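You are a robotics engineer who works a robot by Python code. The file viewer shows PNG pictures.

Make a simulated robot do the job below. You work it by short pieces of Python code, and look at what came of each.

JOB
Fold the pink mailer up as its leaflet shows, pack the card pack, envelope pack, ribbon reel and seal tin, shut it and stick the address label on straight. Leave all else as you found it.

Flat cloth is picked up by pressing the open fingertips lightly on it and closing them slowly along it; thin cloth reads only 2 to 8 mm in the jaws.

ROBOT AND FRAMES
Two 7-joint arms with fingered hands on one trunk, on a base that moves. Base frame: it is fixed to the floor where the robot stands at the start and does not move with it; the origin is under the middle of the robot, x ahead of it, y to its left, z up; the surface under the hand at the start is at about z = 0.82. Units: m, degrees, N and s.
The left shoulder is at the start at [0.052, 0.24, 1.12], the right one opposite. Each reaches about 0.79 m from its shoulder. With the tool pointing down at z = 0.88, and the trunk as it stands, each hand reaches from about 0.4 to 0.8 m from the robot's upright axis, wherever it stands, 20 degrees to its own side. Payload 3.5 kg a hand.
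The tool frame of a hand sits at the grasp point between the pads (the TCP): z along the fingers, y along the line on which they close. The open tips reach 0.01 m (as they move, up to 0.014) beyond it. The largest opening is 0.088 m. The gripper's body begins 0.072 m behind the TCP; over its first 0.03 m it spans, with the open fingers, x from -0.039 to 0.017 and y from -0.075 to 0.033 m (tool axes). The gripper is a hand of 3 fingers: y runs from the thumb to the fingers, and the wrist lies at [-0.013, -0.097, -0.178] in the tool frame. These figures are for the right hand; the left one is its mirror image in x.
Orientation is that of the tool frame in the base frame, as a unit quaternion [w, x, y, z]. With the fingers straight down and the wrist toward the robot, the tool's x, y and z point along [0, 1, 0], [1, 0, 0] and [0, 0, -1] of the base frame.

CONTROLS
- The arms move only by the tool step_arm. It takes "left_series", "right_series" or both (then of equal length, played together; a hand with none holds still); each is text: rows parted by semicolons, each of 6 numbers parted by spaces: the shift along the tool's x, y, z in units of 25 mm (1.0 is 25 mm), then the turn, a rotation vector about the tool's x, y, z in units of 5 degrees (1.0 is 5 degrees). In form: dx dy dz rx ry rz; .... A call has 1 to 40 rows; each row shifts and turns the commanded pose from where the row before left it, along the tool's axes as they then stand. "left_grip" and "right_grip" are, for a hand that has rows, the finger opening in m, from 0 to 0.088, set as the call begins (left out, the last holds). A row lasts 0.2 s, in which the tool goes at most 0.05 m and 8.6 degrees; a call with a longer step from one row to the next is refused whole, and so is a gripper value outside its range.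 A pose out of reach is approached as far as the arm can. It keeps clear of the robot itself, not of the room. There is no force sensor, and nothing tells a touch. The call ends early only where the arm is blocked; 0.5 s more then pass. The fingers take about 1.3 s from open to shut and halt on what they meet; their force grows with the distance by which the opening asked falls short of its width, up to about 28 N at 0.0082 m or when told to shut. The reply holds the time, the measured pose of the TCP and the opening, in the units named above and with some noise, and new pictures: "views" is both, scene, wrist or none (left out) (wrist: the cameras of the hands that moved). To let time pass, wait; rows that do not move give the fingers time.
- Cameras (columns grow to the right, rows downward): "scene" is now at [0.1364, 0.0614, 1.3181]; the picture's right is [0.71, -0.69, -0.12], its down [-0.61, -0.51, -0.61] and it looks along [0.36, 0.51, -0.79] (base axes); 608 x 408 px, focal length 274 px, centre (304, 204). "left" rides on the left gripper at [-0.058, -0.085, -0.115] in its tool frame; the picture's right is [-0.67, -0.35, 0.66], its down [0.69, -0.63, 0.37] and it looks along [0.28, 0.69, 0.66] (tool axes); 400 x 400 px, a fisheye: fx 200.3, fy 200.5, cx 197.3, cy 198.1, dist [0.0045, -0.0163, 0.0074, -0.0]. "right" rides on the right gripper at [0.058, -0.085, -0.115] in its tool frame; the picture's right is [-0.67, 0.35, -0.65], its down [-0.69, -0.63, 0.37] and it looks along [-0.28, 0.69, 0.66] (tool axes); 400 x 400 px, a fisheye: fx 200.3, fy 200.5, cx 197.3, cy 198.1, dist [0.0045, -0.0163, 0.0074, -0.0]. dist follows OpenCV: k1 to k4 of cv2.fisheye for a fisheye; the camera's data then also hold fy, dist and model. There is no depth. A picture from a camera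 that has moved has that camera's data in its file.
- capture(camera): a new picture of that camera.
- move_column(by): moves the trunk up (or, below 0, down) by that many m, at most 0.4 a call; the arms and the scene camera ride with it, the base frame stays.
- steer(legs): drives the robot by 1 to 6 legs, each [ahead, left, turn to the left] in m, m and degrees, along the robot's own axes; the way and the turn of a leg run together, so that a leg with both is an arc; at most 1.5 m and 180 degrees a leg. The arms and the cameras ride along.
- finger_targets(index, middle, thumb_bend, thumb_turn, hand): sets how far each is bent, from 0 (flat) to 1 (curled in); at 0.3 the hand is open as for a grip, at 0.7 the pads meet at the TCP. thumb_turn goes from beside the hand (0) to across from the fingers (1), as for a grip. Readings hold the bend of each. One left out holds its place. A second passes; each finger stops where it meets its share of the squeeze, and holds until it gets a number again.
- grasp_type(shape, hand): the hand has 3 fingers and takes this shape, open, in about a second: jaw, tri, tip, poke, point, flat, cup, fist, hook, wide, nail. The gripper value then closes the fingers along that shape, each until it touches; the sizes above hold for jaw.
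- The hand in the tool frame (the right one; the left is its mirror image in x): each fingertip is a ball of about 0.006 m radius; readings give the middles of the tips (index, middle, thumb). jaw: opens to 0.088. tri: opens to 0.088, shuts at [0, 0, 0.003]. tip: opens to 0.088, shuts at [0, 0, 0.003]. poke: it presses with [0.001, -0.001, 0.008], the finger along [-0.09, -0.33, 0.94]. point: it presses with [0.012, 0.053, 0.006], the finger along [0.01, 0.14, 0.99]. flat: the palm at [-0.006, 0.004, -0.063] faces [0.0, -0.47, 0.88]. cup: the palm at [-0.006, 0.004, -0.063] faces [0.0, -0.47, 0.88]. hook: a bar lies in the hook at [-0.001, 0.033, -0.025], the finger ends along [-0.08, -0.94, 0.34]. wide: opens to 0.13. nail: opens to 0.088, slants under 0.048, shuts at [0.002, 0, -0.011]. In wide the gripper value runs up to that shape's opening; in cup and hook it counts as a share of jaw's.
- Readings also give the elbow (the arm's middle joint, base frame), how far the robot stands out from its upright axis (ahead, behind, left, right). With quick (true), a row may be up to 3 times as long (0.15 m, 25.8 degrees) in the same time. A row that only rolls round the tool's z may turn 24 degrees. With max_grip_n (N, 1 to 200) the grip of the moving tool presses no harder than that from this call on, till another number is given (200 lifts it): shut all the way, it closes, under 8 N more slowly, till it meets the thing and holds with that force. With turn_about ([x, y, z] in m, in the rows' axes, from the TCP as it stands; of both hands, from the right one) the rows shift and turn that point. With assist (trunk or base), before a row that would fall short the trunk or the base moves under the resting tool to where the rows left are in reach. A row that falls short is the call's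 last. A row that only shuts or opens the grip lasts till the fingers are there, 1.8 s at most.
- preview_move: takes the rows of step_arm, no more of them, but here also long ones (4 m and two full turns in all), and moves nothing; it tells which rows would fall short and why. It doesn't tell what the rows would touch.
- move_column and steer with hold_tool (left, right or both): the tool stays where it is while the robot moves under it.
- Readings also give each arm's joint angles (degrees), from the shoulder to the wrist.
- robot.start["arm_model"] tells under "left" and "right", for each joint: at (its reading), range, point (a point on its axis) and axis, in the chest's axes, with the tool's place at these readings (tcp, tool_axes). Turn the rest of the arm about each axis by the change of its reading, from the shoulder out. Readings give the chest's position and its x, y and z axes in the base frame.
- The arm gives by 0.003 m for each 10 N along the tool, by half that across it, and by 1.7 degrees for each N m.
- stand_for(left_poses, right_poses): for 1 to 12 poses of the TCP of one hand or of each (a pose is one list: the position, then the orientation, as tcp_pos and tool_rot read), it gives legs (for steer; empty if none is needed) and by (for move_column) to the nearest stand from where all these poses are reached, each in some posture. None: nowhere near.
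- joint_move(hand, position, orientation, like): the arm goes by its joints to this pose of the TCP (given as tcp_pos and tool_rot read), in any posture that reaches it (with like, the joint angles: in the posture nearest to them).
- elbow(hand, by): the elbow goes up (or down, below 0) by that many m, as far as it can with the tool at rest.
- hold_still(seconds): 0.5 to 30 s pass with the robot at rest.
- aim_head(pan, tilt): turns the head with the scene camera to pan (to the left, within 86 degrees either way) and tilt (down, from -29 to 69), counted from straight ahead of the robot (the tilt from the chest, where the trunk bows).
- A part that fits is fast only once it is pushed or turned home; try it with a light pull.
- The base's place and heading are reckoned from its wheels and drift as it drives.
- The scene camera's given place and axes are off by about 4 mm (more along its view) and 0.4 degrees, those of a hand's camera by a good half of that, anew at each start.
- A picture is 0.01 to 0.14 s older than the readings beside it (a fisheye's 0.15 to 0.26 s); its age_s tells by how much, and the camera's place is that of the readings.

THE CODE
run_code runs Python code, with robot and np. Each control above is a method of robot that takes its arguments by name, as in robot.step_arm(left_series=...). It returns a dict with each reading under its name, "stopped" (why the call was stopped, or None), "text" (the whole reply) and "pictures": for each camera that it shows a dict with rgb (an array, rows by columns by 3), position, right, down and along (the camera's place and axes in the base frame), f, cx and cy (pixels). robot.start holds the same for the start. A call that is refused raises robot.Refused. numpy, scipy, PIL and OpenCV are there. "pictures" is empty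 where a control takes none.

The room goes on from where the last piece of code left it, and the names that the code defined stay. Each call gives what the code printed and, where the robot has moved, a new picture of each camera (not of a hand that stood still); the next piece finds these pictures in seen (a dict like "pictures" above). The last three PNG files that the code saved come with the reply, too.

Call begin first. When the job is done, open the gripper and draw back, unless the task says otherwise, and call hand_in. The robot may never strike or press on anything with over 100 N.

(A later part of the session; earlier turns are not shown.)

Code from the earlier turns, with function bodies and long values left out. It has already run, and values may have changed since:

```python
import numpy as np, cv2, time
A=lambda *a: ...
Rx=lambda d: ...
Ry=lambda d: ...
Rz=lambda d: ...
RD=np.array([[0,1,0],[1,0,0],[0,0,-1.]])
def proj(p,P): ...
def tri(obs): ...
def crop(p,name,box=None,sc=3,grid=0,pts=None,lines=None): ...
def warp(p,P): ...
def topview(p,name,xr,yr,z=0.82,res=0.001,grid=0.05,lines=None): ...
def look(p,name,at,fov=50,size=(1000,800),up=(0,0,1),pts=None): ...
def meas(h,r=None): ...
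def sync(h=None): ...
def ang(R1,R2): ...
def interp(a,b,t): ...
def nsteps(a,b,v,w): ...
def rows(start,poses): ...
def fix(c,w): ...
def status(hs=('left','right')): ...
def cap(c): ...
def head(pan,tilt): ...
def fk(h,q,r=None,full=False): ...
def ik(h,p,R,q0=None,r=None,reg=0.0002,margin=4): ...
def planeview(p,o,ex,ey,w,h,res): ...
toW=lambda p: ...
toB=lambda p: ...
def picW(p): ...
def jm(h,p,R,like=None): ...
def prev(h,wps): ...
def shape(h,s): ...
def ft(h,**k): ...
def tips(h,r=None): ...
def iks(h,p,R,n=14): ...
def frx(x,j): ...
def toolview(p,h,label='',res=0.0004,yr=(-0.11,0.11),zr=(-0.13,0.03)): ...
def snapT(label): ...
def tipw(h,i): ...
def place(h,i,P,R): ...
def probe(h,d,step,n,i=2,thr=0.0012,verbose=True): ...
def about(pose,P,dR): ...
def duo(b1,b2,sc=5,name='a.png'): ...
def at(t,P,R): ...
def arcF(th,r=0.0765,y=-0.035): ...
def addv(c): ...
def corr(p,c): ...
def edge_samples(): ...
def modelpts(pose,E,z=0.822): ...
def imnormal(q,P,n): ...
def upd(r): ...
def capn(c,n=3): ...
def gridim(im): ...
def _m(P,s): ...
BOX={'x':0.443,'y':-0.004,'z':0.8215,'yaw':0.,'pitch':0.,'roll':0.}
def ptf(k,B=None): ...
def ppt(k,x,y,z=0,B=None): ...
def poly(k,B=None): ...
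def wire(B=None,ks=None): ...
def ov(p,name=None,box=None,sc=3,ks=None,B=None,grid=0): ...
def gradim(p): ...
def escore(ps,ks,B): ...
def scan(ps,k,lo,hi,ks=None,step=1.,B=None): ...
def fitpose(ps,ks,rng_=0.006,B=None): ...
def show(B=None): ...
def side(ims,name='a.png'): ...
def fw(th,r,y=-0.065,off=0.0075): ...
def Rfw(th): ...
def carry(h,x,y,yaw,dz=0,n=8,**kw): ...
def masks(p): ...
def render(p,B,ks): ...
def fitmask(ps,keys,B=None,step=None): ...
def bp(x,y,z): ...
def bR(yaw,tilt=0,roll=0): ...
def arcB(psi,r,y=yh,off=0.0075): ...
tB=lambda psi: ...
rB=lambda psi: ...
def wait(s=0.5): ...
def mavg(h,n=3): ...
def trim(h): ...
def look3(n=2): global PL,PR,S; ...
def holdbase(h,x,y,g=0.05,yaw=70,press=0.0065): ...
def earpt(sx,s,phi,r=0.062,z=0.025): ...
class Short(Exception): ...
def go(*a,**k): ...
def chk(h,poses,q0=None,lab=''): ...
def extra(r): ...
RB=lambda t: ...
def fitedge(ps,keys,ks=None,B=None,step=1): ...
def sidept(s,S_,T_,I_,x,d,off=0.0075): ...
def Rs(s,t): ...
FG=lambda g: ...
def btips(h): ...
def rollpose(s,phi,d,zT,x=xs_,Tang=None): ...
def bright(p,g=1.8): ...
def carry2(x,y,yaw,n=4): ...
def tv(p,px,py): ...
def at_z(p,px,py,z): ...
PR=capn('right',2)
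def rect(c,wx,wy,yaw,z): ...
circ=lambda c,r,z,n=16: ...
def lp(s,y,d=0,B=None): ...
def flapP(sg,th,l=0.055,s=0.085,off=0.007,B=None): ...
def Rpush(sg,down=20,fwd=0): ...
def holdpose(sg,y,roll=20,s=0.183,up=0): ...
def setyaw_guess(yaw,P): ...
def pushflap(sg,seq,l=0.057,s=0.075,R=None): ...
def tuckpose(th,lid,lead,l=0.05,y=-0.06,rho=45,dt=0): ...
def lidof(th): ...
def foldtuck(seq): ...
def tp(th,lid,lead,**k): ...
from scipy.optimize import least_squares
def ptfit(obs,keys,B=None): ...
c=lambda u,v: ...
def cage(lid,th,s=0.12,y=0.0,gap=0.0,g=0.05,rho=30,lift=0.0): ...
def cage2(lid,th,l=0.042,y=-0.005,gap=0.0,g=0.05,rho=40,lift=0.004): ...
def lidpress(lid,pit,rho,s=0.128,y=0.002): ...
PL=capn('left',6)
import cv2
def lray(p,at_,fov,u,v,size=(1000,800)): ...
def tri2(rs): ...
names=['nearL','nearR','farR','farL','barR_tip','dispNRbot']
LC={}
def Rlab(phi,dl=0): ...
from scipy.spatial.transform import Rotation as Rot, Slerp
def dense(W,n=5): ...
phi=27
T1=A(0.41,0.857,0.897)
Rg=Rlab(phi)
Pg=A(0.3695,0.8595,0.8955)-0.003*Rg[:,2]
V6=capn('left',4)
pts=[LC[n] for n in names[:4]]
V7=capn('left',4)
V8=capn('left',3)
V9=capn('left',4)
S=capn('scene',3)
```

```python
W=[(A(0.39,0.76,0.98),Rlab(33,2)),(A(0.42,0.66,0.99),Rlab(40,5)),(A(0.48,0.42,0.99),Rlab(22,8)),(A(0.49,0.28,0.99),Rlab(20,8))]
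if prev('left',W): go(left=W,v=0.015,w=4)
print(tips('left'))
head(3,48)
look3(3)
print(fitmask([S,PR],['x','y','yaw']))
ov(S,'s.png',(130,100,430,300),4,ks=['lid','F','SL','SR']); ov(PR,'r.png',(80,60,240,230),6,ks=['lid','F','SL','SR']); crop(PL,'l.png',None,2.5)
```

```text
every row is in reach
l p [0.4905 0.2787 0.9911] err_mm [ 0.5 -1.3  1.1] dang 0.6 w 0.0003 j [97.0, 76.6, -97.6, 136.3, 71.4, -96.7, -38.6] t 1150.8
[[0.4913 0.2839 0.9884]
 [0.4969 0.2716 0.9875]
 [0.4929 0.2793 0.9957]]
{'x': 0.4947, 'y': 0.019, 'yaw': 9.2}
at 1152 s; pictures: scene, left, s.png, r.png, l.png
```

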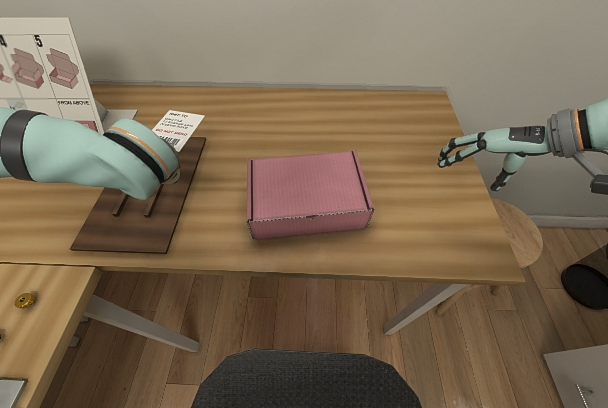

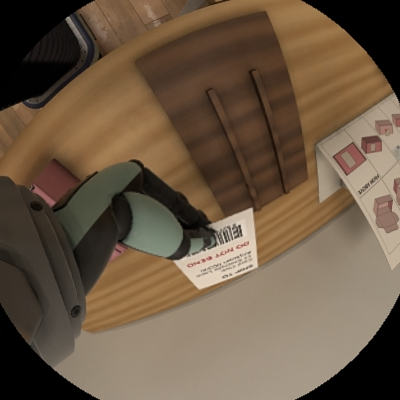

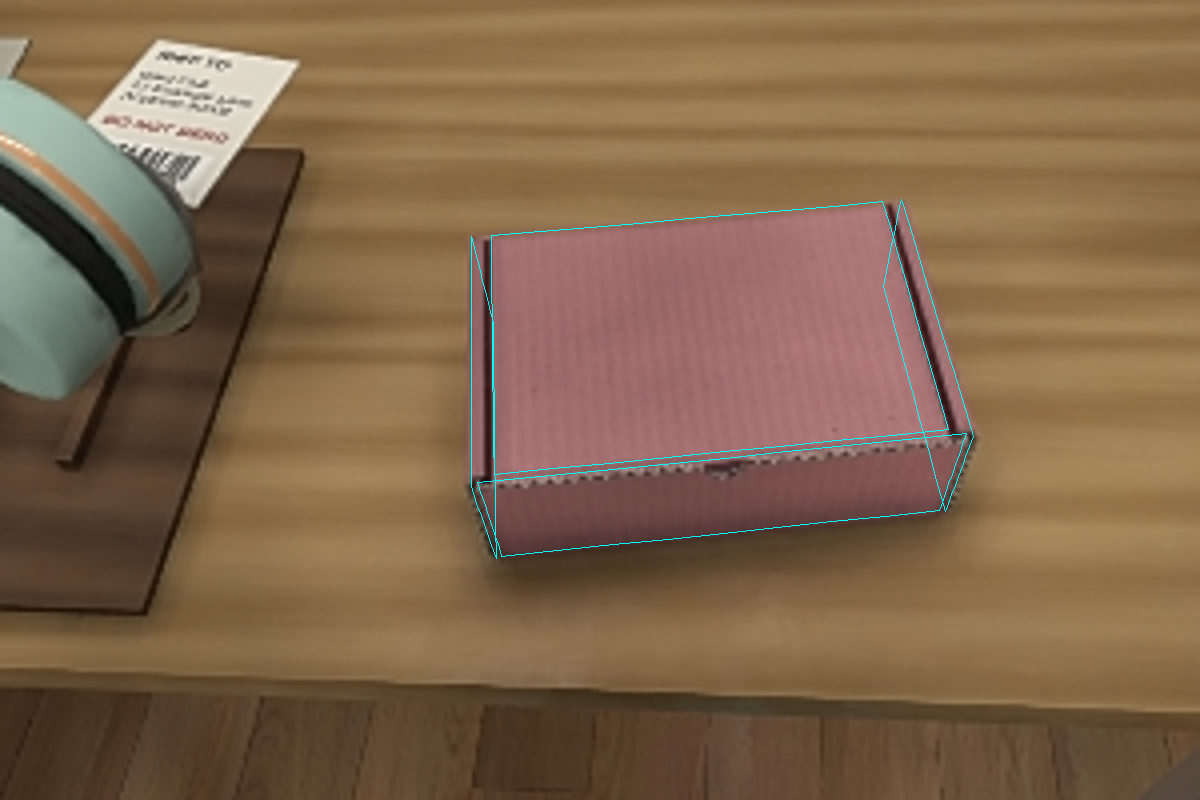

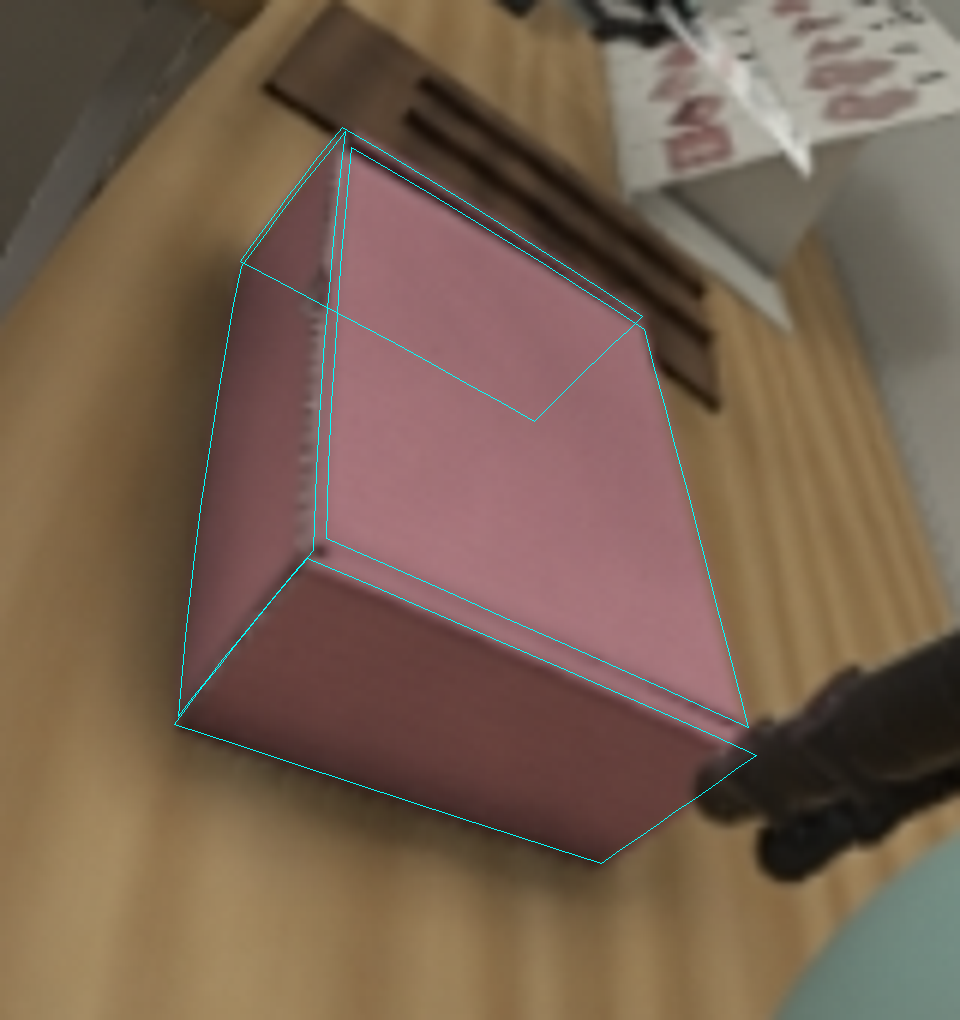

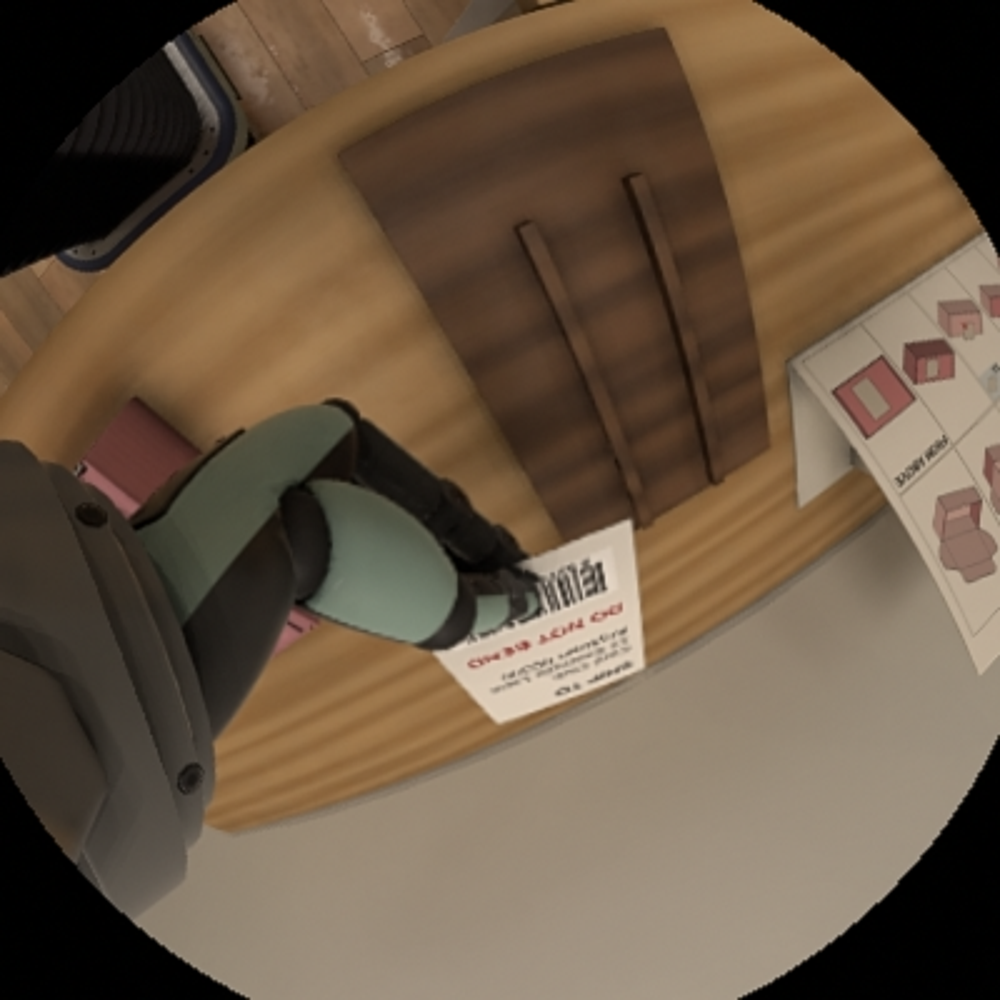

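```python
from scipy.ndimage import map_coordinates, gaussian_filter
LW,LL=0.076,0.114
LCs=np.array([[-LL/2,LW/2,0],[-LL/2,-LW/2,0],[LL/2,-LW/2,0],[LL/2,LW/2,0]])  # nearL nearR farR farL
def P2(p,X): return np.array(proj(p,X)).ravel()[:2]
def lcorn(L): return [L[0]+L[1]@c for c in LCs]
def lupd(L,z): return (L[0]+z[:3]*0.001,Rot.from_rotvec(np.radians(z[3:6])).as_matrix()@L[1])
def lfitpts(L,obs):
    f=lambda z: np.concatenate([P2(p,lcorn(lupd(L,z))[i])-np.array(uv) for p,i,uv in obs])
    s=least_squares(f,np.zeros(6),diff_step=None,x_scale=1.0,method='lm'); print('res',np.round(s.fun,1)); return lupd(L,s.x)
def edgepts(p,A_,B_,Cn,rng=3.0,n=14,ch=1,thr=12,sign=1):
    """sub-pixel edge points between A_ and B_; Cn a point inside; sign=1: brighter inside"""
    im=gaussian_filter(np.array(p['rgb'],float)[:,:,ch],0.5); out=[]
    for t in np.linspace(0.08,0.92,n):
        X=A_+(B_-A_)*t; u=P2(p,X); tg=P2(p,X+(B_-A_)*0.01)-u; nn=np.array([-tg[1],tg[0]])/np.linalg.norm(tg)
        if (P2(p,X+(Cn-X)*0.05)-u)@nn<0: nn=-nn
        ss=np.arange(-rng,rng+0.01,0.1); q=u[None]+ss[:,None]*nn[None]
        g=sign*(map_coordinates(im,[q[:,1]+0.7*nn[1]-PO,q[:,0]+0.7*nn[0]-PO],order=1)-map_coordinates(im,[q[:,1]-0.7*nn[1]-PO,q[:,0]-0.7*nn[0]-PO],order=1))
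        k=np.argmax(g)
        if g[k]>thr and 2<k<len(ss)-3:
            m=(g>0.6*g[k])&(abs(ss-ss[k])<1.3); w=g[m]-0.6*g[k]
            out.append((t,u+nn*(ss[m]@w/w.sum()),nn))
    return out
PO=0.0
def lfit(L,ps,its=3,rng=3.0):
    for it in range(its):
        C=lcorn(L); ob=[]
        for p in ps:
            for i in range(4):
                for t,uv,nn in edgepts(p,C[i],C[(i+1)%4],L[0],rng=rng if it==0 else 2.0,ch=2): ob.append((p,i,t,uv,nn))
        def f(z):
            C=lcorn(lupd(L,z)); return np.array([(P2(p,C[i]+(C[(i+1)%4]-C[i])*t)-uv)@nn for p,i,t,uv,nn in ob])
        s=least_squares(f,np.zeros(6),loss='cauchy',f_scale=0.3); L=lupd(L,s.x)
    print('n',len(ob),'med',np.round(np.median(abs(s.fun)),2),'centre',L[0],'ypr',np.round(Rot.from_matrix(L[1]).as_euler('ZYX',degrees=True),1))
    return L
pT,RT=meas('left')
L0_=(pT+RT@Rg.T@(A(0.417,0.8595,0.897)-Pg),RT@Rg.T@Rx(9))
sc=lambda u,v:(130+u/4,100+v/4)
L=lfitpts(L0_,[(PL,0,(631/2.5,519/2.5)),(PL,3,(647/2.5,669/2.5)),(PL,2,(499/2.5,723/2.5)),(S,3,sc(157,40)),(S,2,sc(299,61)),(S,1,sc(193,210))])
L=lfit(L,[PL,S])
L2=lfit(L,[PL])
def closed(C): return [C+[C[0]]]
crop(PL,'l.png',(160,190,280,300),8,pts=lcorn(L)); crop(S,'s.png',(140,100,220,170),12,pts=lcorn(L))
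```

```text
res [ 0.1 -0.4 -0.6 -0.1 -0.5 -0.4 -0.6 -1.2 -0.4 -0.1  0.5 -0.9]
n 89 med 0.09 centre [0.5402 0.2751 0.9879] ypr [-7.6  4.9  2.9]
n 47 med 0.06 centre [0.5402 0.2752 0.988 ] ypr [-7.6  5.   2.6]
at 1152 s; pictures: l.png, s.png
```

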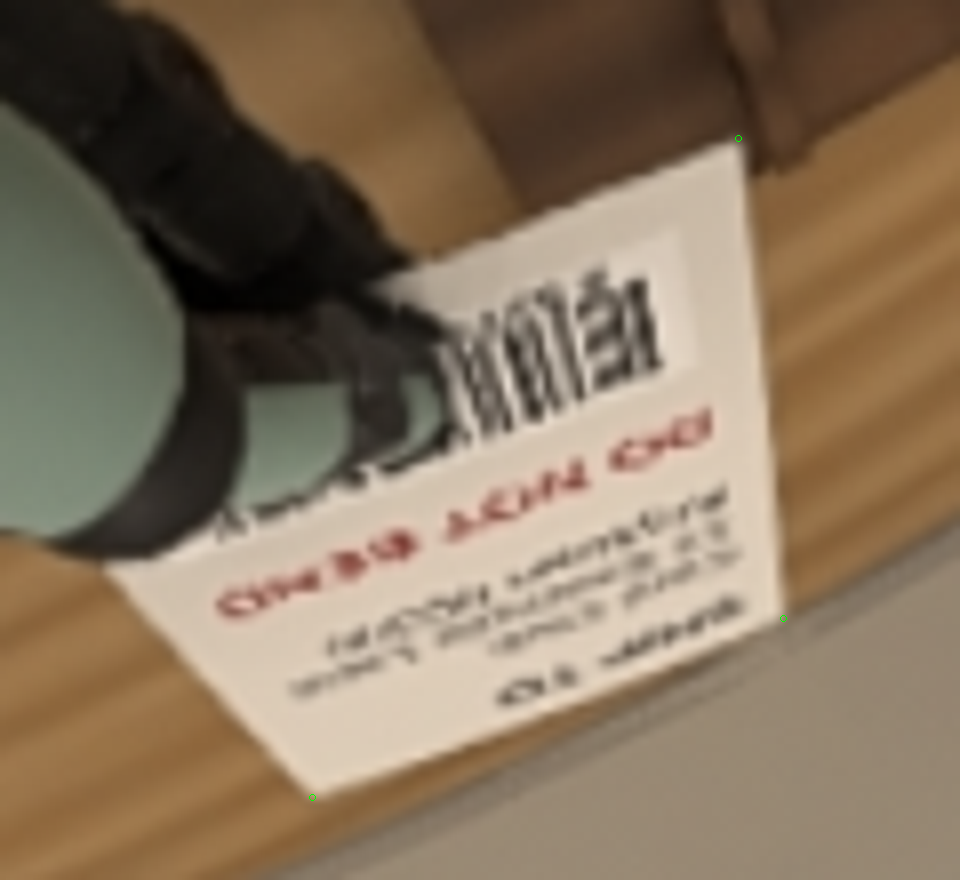

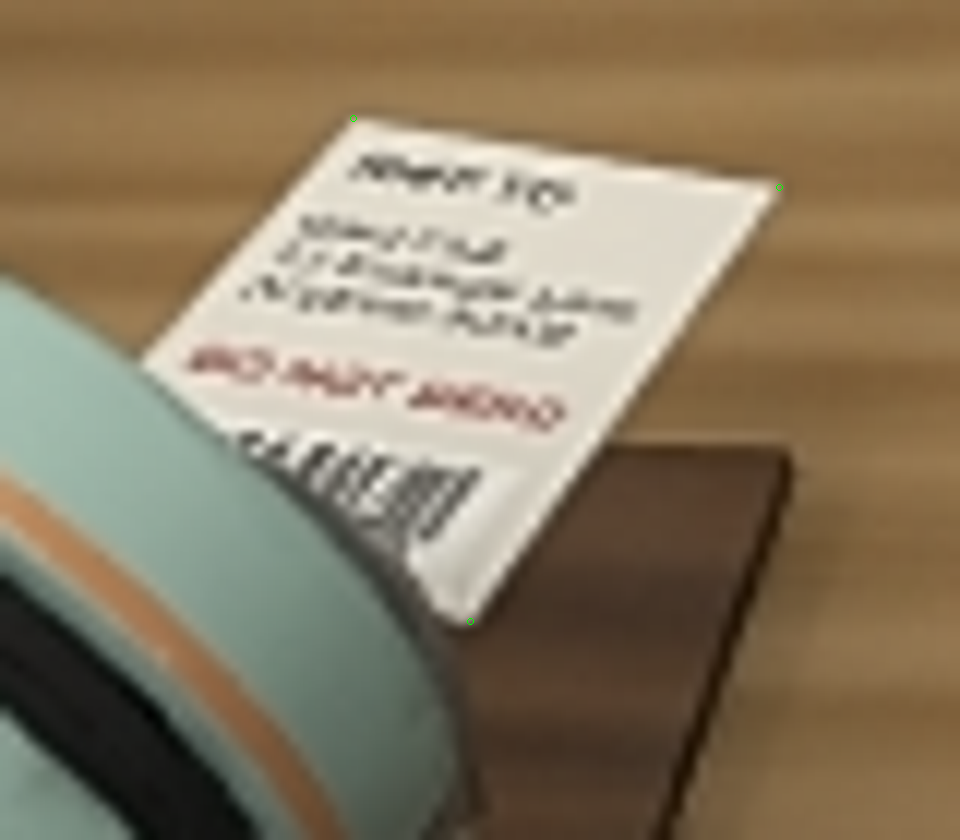

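```python
def settool():
    global LT
    pT,RT=mavg('left'); LT=(RT.T@(L[0]-pT),RT.T@L[1])
settool()
BOX.update(x=0.4937,y=0.0187,yaw=9.2)
ZL=0.0755   # lid top in the blank frame near the label's far edge
def labtarget(dl,h,dx=0,dy=0,dyaw=0):
    R=Rz(BOX['yaw']+dyaw)@Ry(dl); far=bp(LL/2+dx,-0.020+dy,ZL+h); c=far-R@A(LL/2,0,0)
    Rt_=R@LT[1].T; return (c-Rt_@LT[0],Rt_)
W=[(A(0.48,0.16,0.985),Rlab(26,12)),labtarget(13,0.05),labtarget(13,0.03)]
print(prev('left',W+[labtarget(13,0.0)])); chk('left',W+[labtarget(13,0)])
Rside=Rz(BOX['yaw']+80)@Ry(-35)@RD
wr=[(bp(0.06,-0.19,0.13),Rside)]
print(prev('right',wr)); chk('right',wr); print(wr[0][0]+Rside@A(0.058,-0.085,-0.115), Rz(-BOX['yaw'])@(wr[0][0]+Rside@A(0.058,-0.085,-0.115)-bp(0,0,0)))
```

```text
every row is in reach
True
 [ 108.   50. -100.  127.   93. -108.  -15.] err 0.0000 wrist [0.35 0.08 1.12]
 [ 116.   14.  -98.   94.  118. -112.   -3.] err 0.0000 wrist [ 0.35 -0.11  1.12]
 [ 114.   12.  -99.   93.  116. -111.   -3.] err 0.0000 wrist [ 0.35 -0.11  1.1 ]
 [ 110.   10. -101.   92.  112. -109.   -2.] err 0.0000 wrist [ 0.35 -0.11  1.07]
every row is in reach
True
 [ 72.  53. -65.  57. -45.  81.  63.] err 0.0000 wrist [ 0.59 -0.34  1.04]
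[ 0.5234 -0.294   0.9969] [-0.0207 -0.3135  0.1754]
at 1152 s; pictures: scene
```

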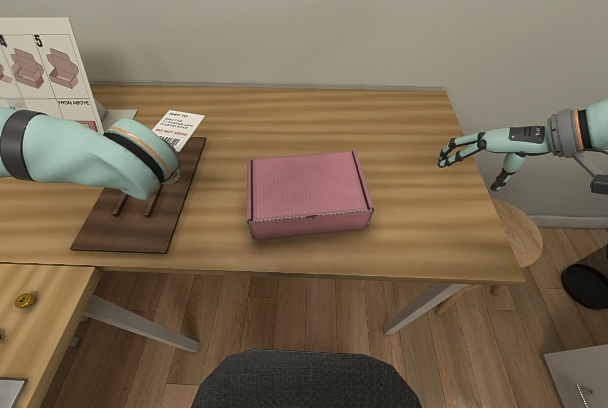

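```python
Rside=Rz(BOX['yaw']+85)@Ry(-50)@RD
wr=[(bp(0.03,-0.17,0.10),Rside)]
if prev('right',wr): go(right=wr,rg=0.04,v=0.02)
go(left=W,v=0.012,w=4); trim('left')
look3(3)
pT,RT=mavg('left'); L=(pT+RT@LT[0],RT@LT[1]); L=lfit(L,[PL])
look(PR,'r.png',bp(-0.03,-0.02,0.10),fov=50,pts=lcorn(L)); crop(PL,'l.png',None,2.5,pts=lcorn(L)); ov(S,'s.png',(200,100,420,280),5,ks=['lid','F','SL','SR'])
print(btips('left'))
```

```text
every row is in reach
r p [ 0.549  -0.1462  0.9193] err_mm [-1.5 -1.9 -2.2] dang 0.3 w 0.0391 j [61.4, 47.2, -57.8, 53.7, -42.9, 92.9, 48.0] t 1154.7
l p [ 0.4523 -0.0135  0.9509] err_mm [ 1.5 -1.6 -0.7] dang 0.3 w 0.0003 j [113.6, 12.3, -97.9, 93.1, 116.0, -112.2, -2.0] t 1160.6
trim left [ 1.5 -1.6 -0.7] 0.26
n 48 med 0.06 centre [ 0.4998 -0.0007  0.9436] ypr [ 9.4 11.9 -1.3]
[[-0.0459 -0.0164  0.1271]
 [-0.0389 -0.0291  0.1267]
 [-0.0428 -0.0217  0.1352]]
at 1161 s; pictures: scene, right, left, r.png, l.png, s.png
```

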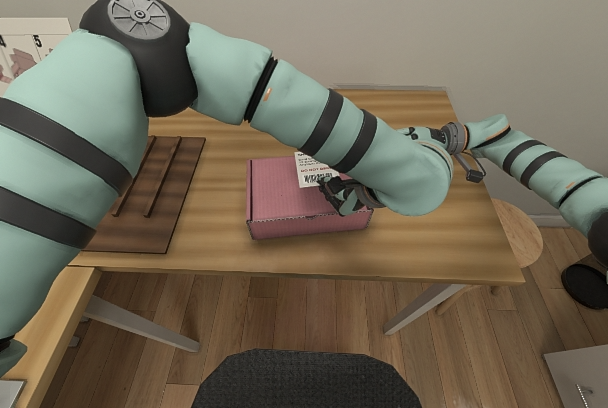

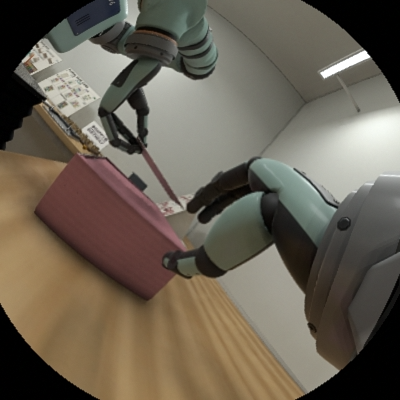

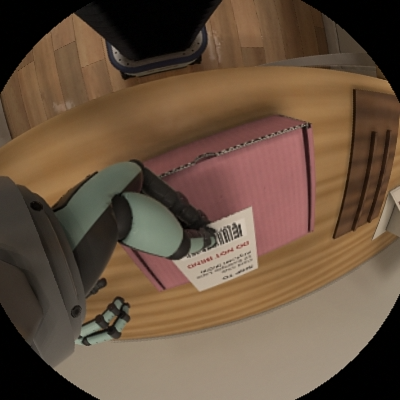

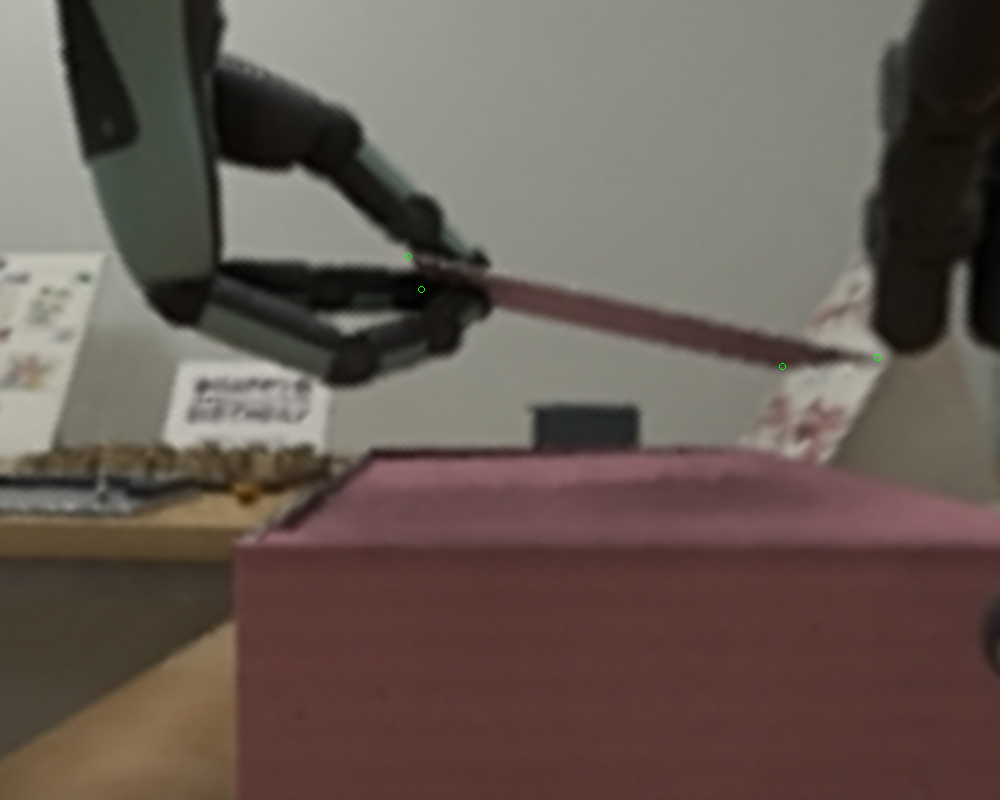

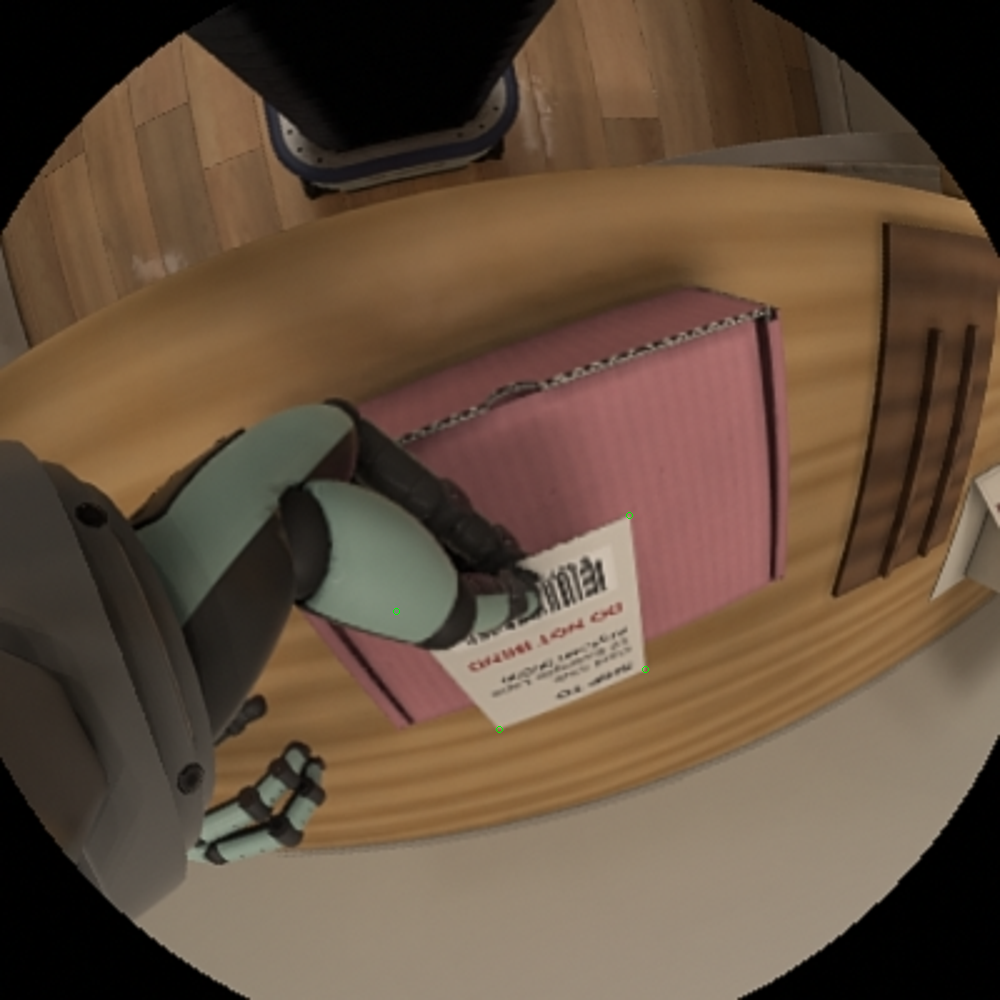

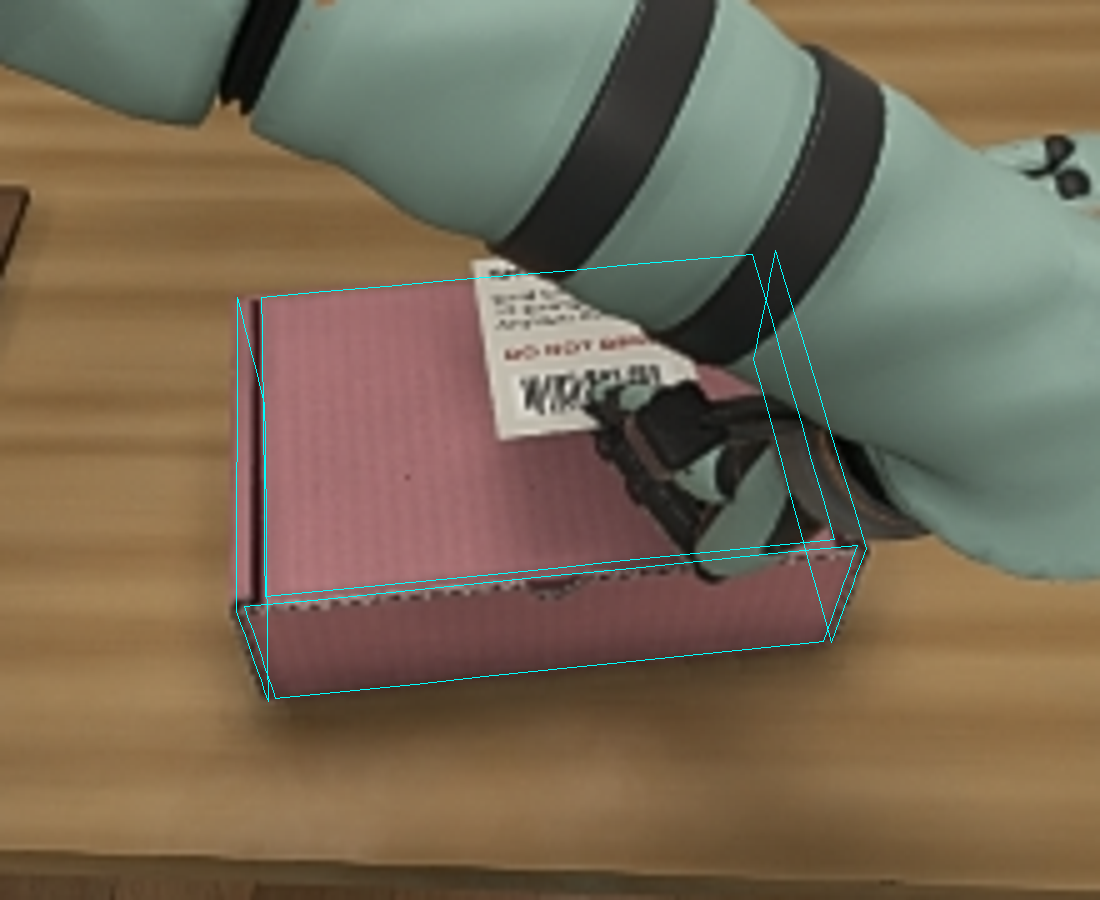

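```python
def lidview(p,name,res=0.00025,z=0.0755,pts=None,ret=False):
    xs=np.arange(0.10,-0.10,-res); ys=np.arange(0.14,-0.14,-res)
    X,Y=np.meshgrid(xs,ys,indexing='ij')
    Wp=(Rz(BOX['yaw'])@np.stack([X.ravel(),Y.ravel(),np.full(X.size,z)])).T+A(BOX['x'],BOX['y'],BOX['z'])
    uv=np.array(proj(p,Wp)); uv=uv.reshape(-1,uv.shape[-1])[:,:2]
    im=cv2.remap(np.array(p['rgb']),uv[:,0].reshape(X.shape).astype(np.float32),uv[:,1].reshape(X.shape).astype(np.float32),cv2.INTER_CUBIC)
    if ret: return im,xs,ys
    im=np.ascontiguousarray(im); px=lambda x,y:(int(round((0.14-y)/res)),int(round((0.10-x)/res)))
    for x in np.arange(-0.08,0.081,0.02):
        for y in np.arange(-0.12,0.121,0.02): cv2.drawMarker(im,px(x,y),(0,255,255),cv2.MARKER_CROSS,7,1)
    for sx in(-1,1):
        for sy in(-1,1): cv2.circle(im,px(sx*LL/2,-0.02+sy*LW/2),5,(0,255,0),1)
    from PIL import Image; Image.fromarray(im).save(name)
print(np.array(proj(PL,np.array([bp(0,0,0.07),bp(0,0.1,0.07)]))))
lidview(PL,'a.png'); lidview(S,'b.png')
```

```text
[[223.5664 219.3569]
 [296.9007 188.3841]]
at 1161 s; pictures: a.png, b.png
```

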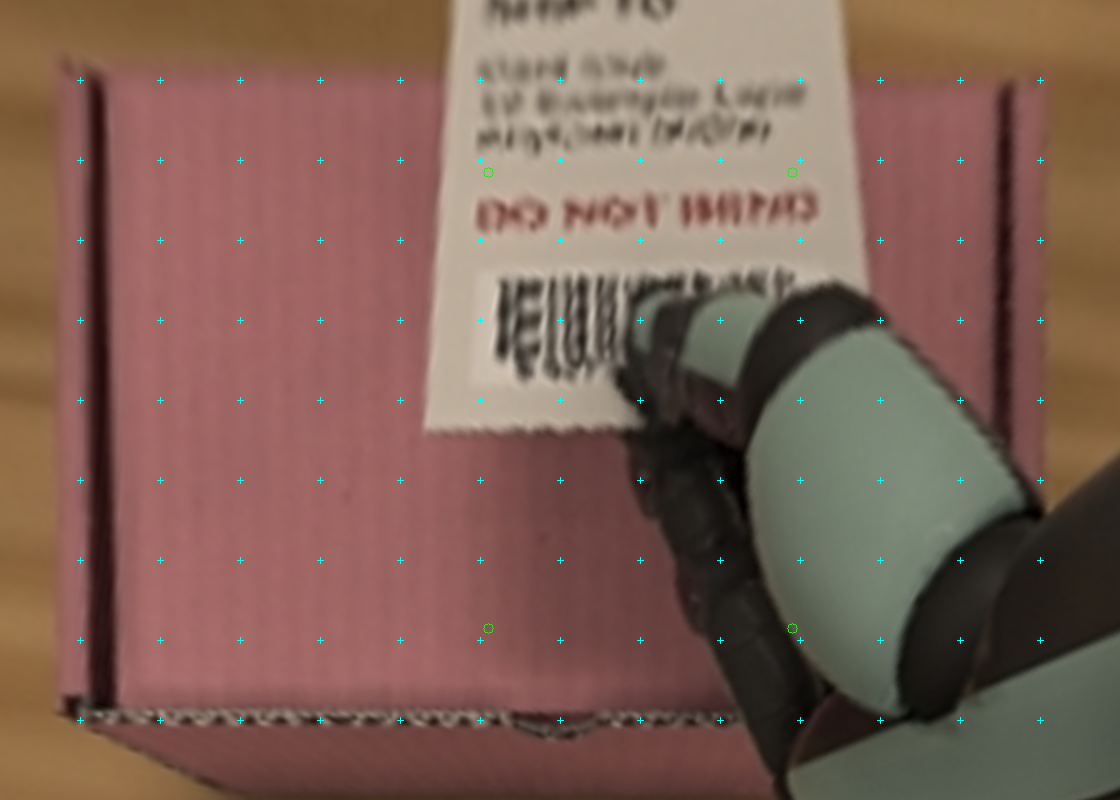

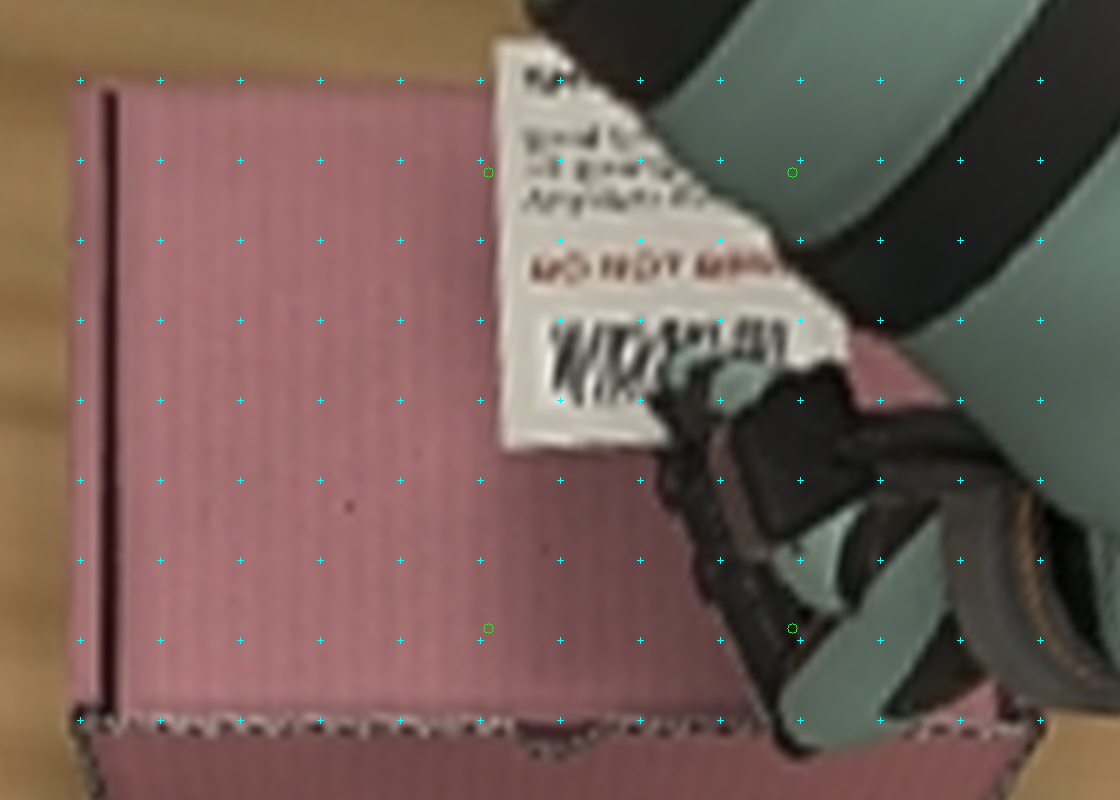

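```python
settool()
DX,DY=-0.001,0.0015
go(left=[labtarget(15,0.02,DX,DY),labtarget(15,0.007,DX,DY)],v=0.005,w=2,hold=2)
def labstate(show=True):
    global L
    look3(4); pT,RT=mavg('left'); L=(pT+RT@LT[0],RT@LT[1]); L=lfit(L,[PL])
    Cb=np.array([Rz(-BOX['yaw'])@(c-bp(0,0,0)) for c in lcorn(L)]); print(Cb)
    if show:
        look(PR,'r.png',bp(-0.01,-0.02,0.09),fov=50,pts=lcorn(L)); lidview(PL,'a.png')
    return Cb
Cb=labstate(); print(btips('left'))
```

```text
l p [ 0.4512 -0.0097  0.9316] err_mm [ 0.6 -0.2  1.4] dang 0.3 w 0.0003 j [111.0, 11.5, -98.6, 91.3, 116.3, -111.8, -4.9] t 1162.6
n 48 med 0.06 centre [0.4981 0.0007 0.9188] ypr [ 9.3 14.9  0.4]
[[-0.0536  0.0195  0.1122]
 [-0.0536 -0.0565  0.1117]
 [ 0.0566 -0.0563  0.0823]
 [ 0.0566  0.0197  0.0828]]
[[-0.0468 -0.0147  0.1064]
 [-0.0419 -0.0285  0.1043]
 [-0.0434 -0.0203  0.1142]]
at 1163 s; pictures: scene, left, r.png, a.png
```

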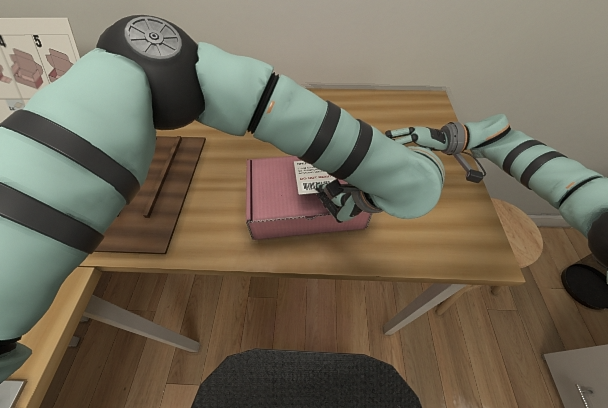

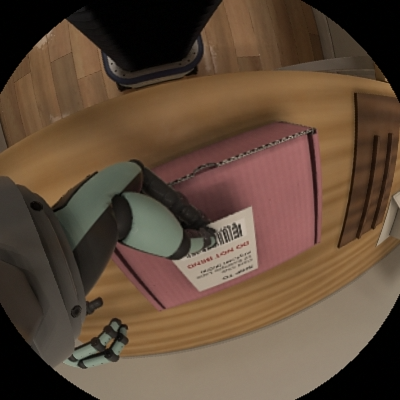

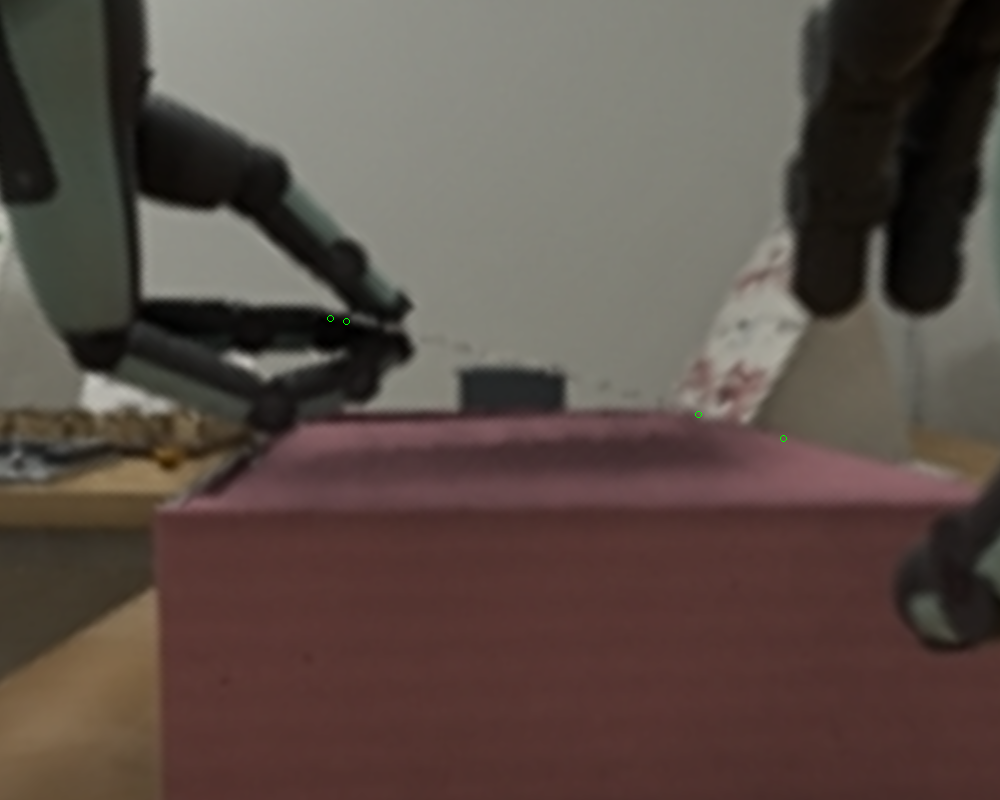

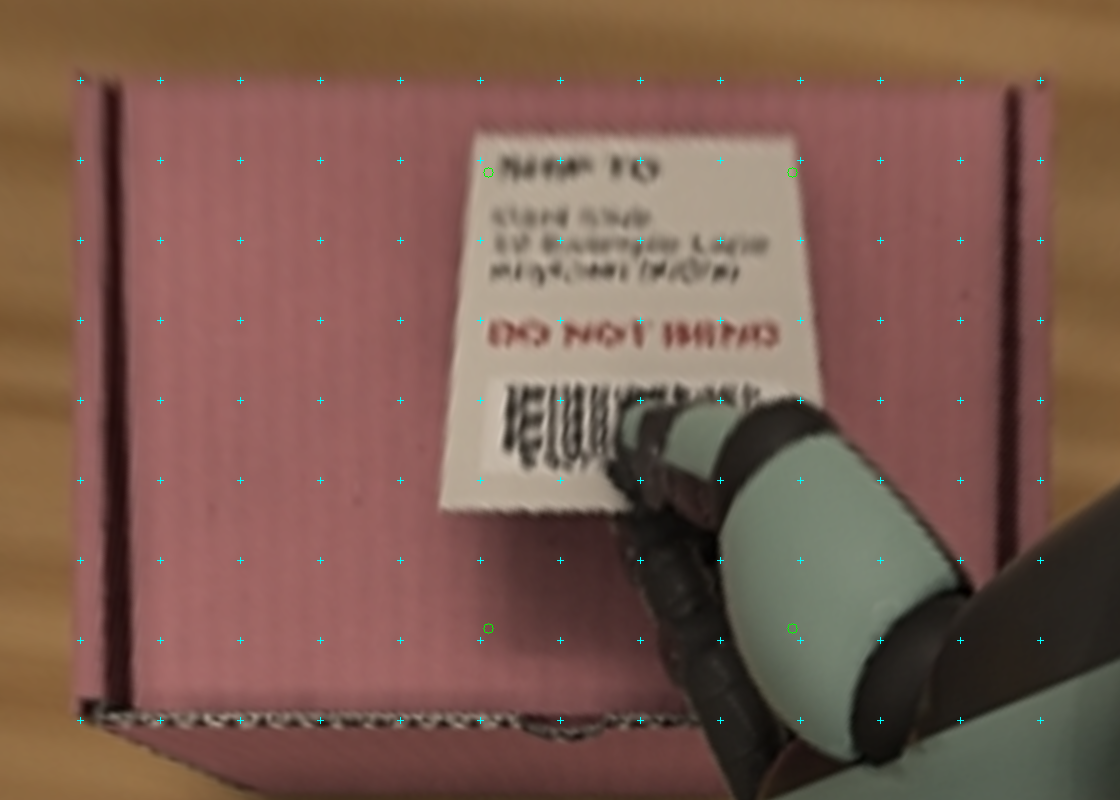

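```python
settool(); DX,DY=0.0,-0.0008
go(left=labtarget(15,0.005,DX,DY),v=0.003,w=2,hold=1)
Rq=Rz(BOX['yaw'])@Ry(-4)@Rz(85)@RD
wr=[(bp(0.07,-0.17,0.14),Rz(BOX['yaw']+85)@Ry(-25)@RD),(bp(0.07,-0.06,0.13),Rq),(bp(0.056,-0.02,0.105),Rq)]
if prev('right',wr+[(bp(0.056,-0.02,0.083),Rq)]):
    go(right=wr,v=0.015,w=5); trim('right')
    Cb=labstate(False); print(btips('right'))
    L3=lfit(L,[PR],rng=5); print(np.array([Rz(-BOX['yaw'])@(c-bp(0,0,0)) for c in lcorn(L3)]))
    crop(PR,'r.png',None,2.5,pts=lcorn(L)); lidview(PL,'a.png'); lidview(PR,'b.png')
```

```text
l p [ 0.4536 -0.0121  0.9305] err_mm [ 1.6 -0.2  0.8] dang 0.4 w 0.0003 j [110.8, 11.0, -98.5, 90.3, 116.2, -111.9, -5.4] t 1163.3
every row is in reach
r p [0.5514 0.0058 0.9248] err_mm [-0.8 -2.1 -1.7] dang 0.3 w 0.0392 j [92.5, 37.6, -82.9, 73.2, -75.6, 59.4, 110.8] t 1167.2
trim right [-0.8 -2.1 -1.7] 0.26
n 39 med 0.06 centre [ 0.4991 -0.0027  0.9178] ypr [ 7.7 17.1  0.8]
[[-0.0514  0.0174  0.1135]
 [-0.0537 -0.0585  0.1125]
 [ 0.0552 -0.0614  0.079 ]
 [ 0.0575  0.0146  0.08  ]]
[[ 0.053   0.005   0.1007]
 [ 0.0679  0.0052  0.1028]
 [ 0.0549 -0.0472  0.1028]]
n 51 med 0.06 centre [ 0.4992 -0.0008  0.9173] ypr [ 7.8 17.   0.9]
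[[-0.0511  0.0192  0.1131]
 [-0.0533 -0.0567  0.1119]
 [ 0.0556 -0.0594  0.0785]
 [ 0.0579  0.0166  0.0797]]
at 1168 s; pictures: scene, right, r.png, a.png, b.png
```

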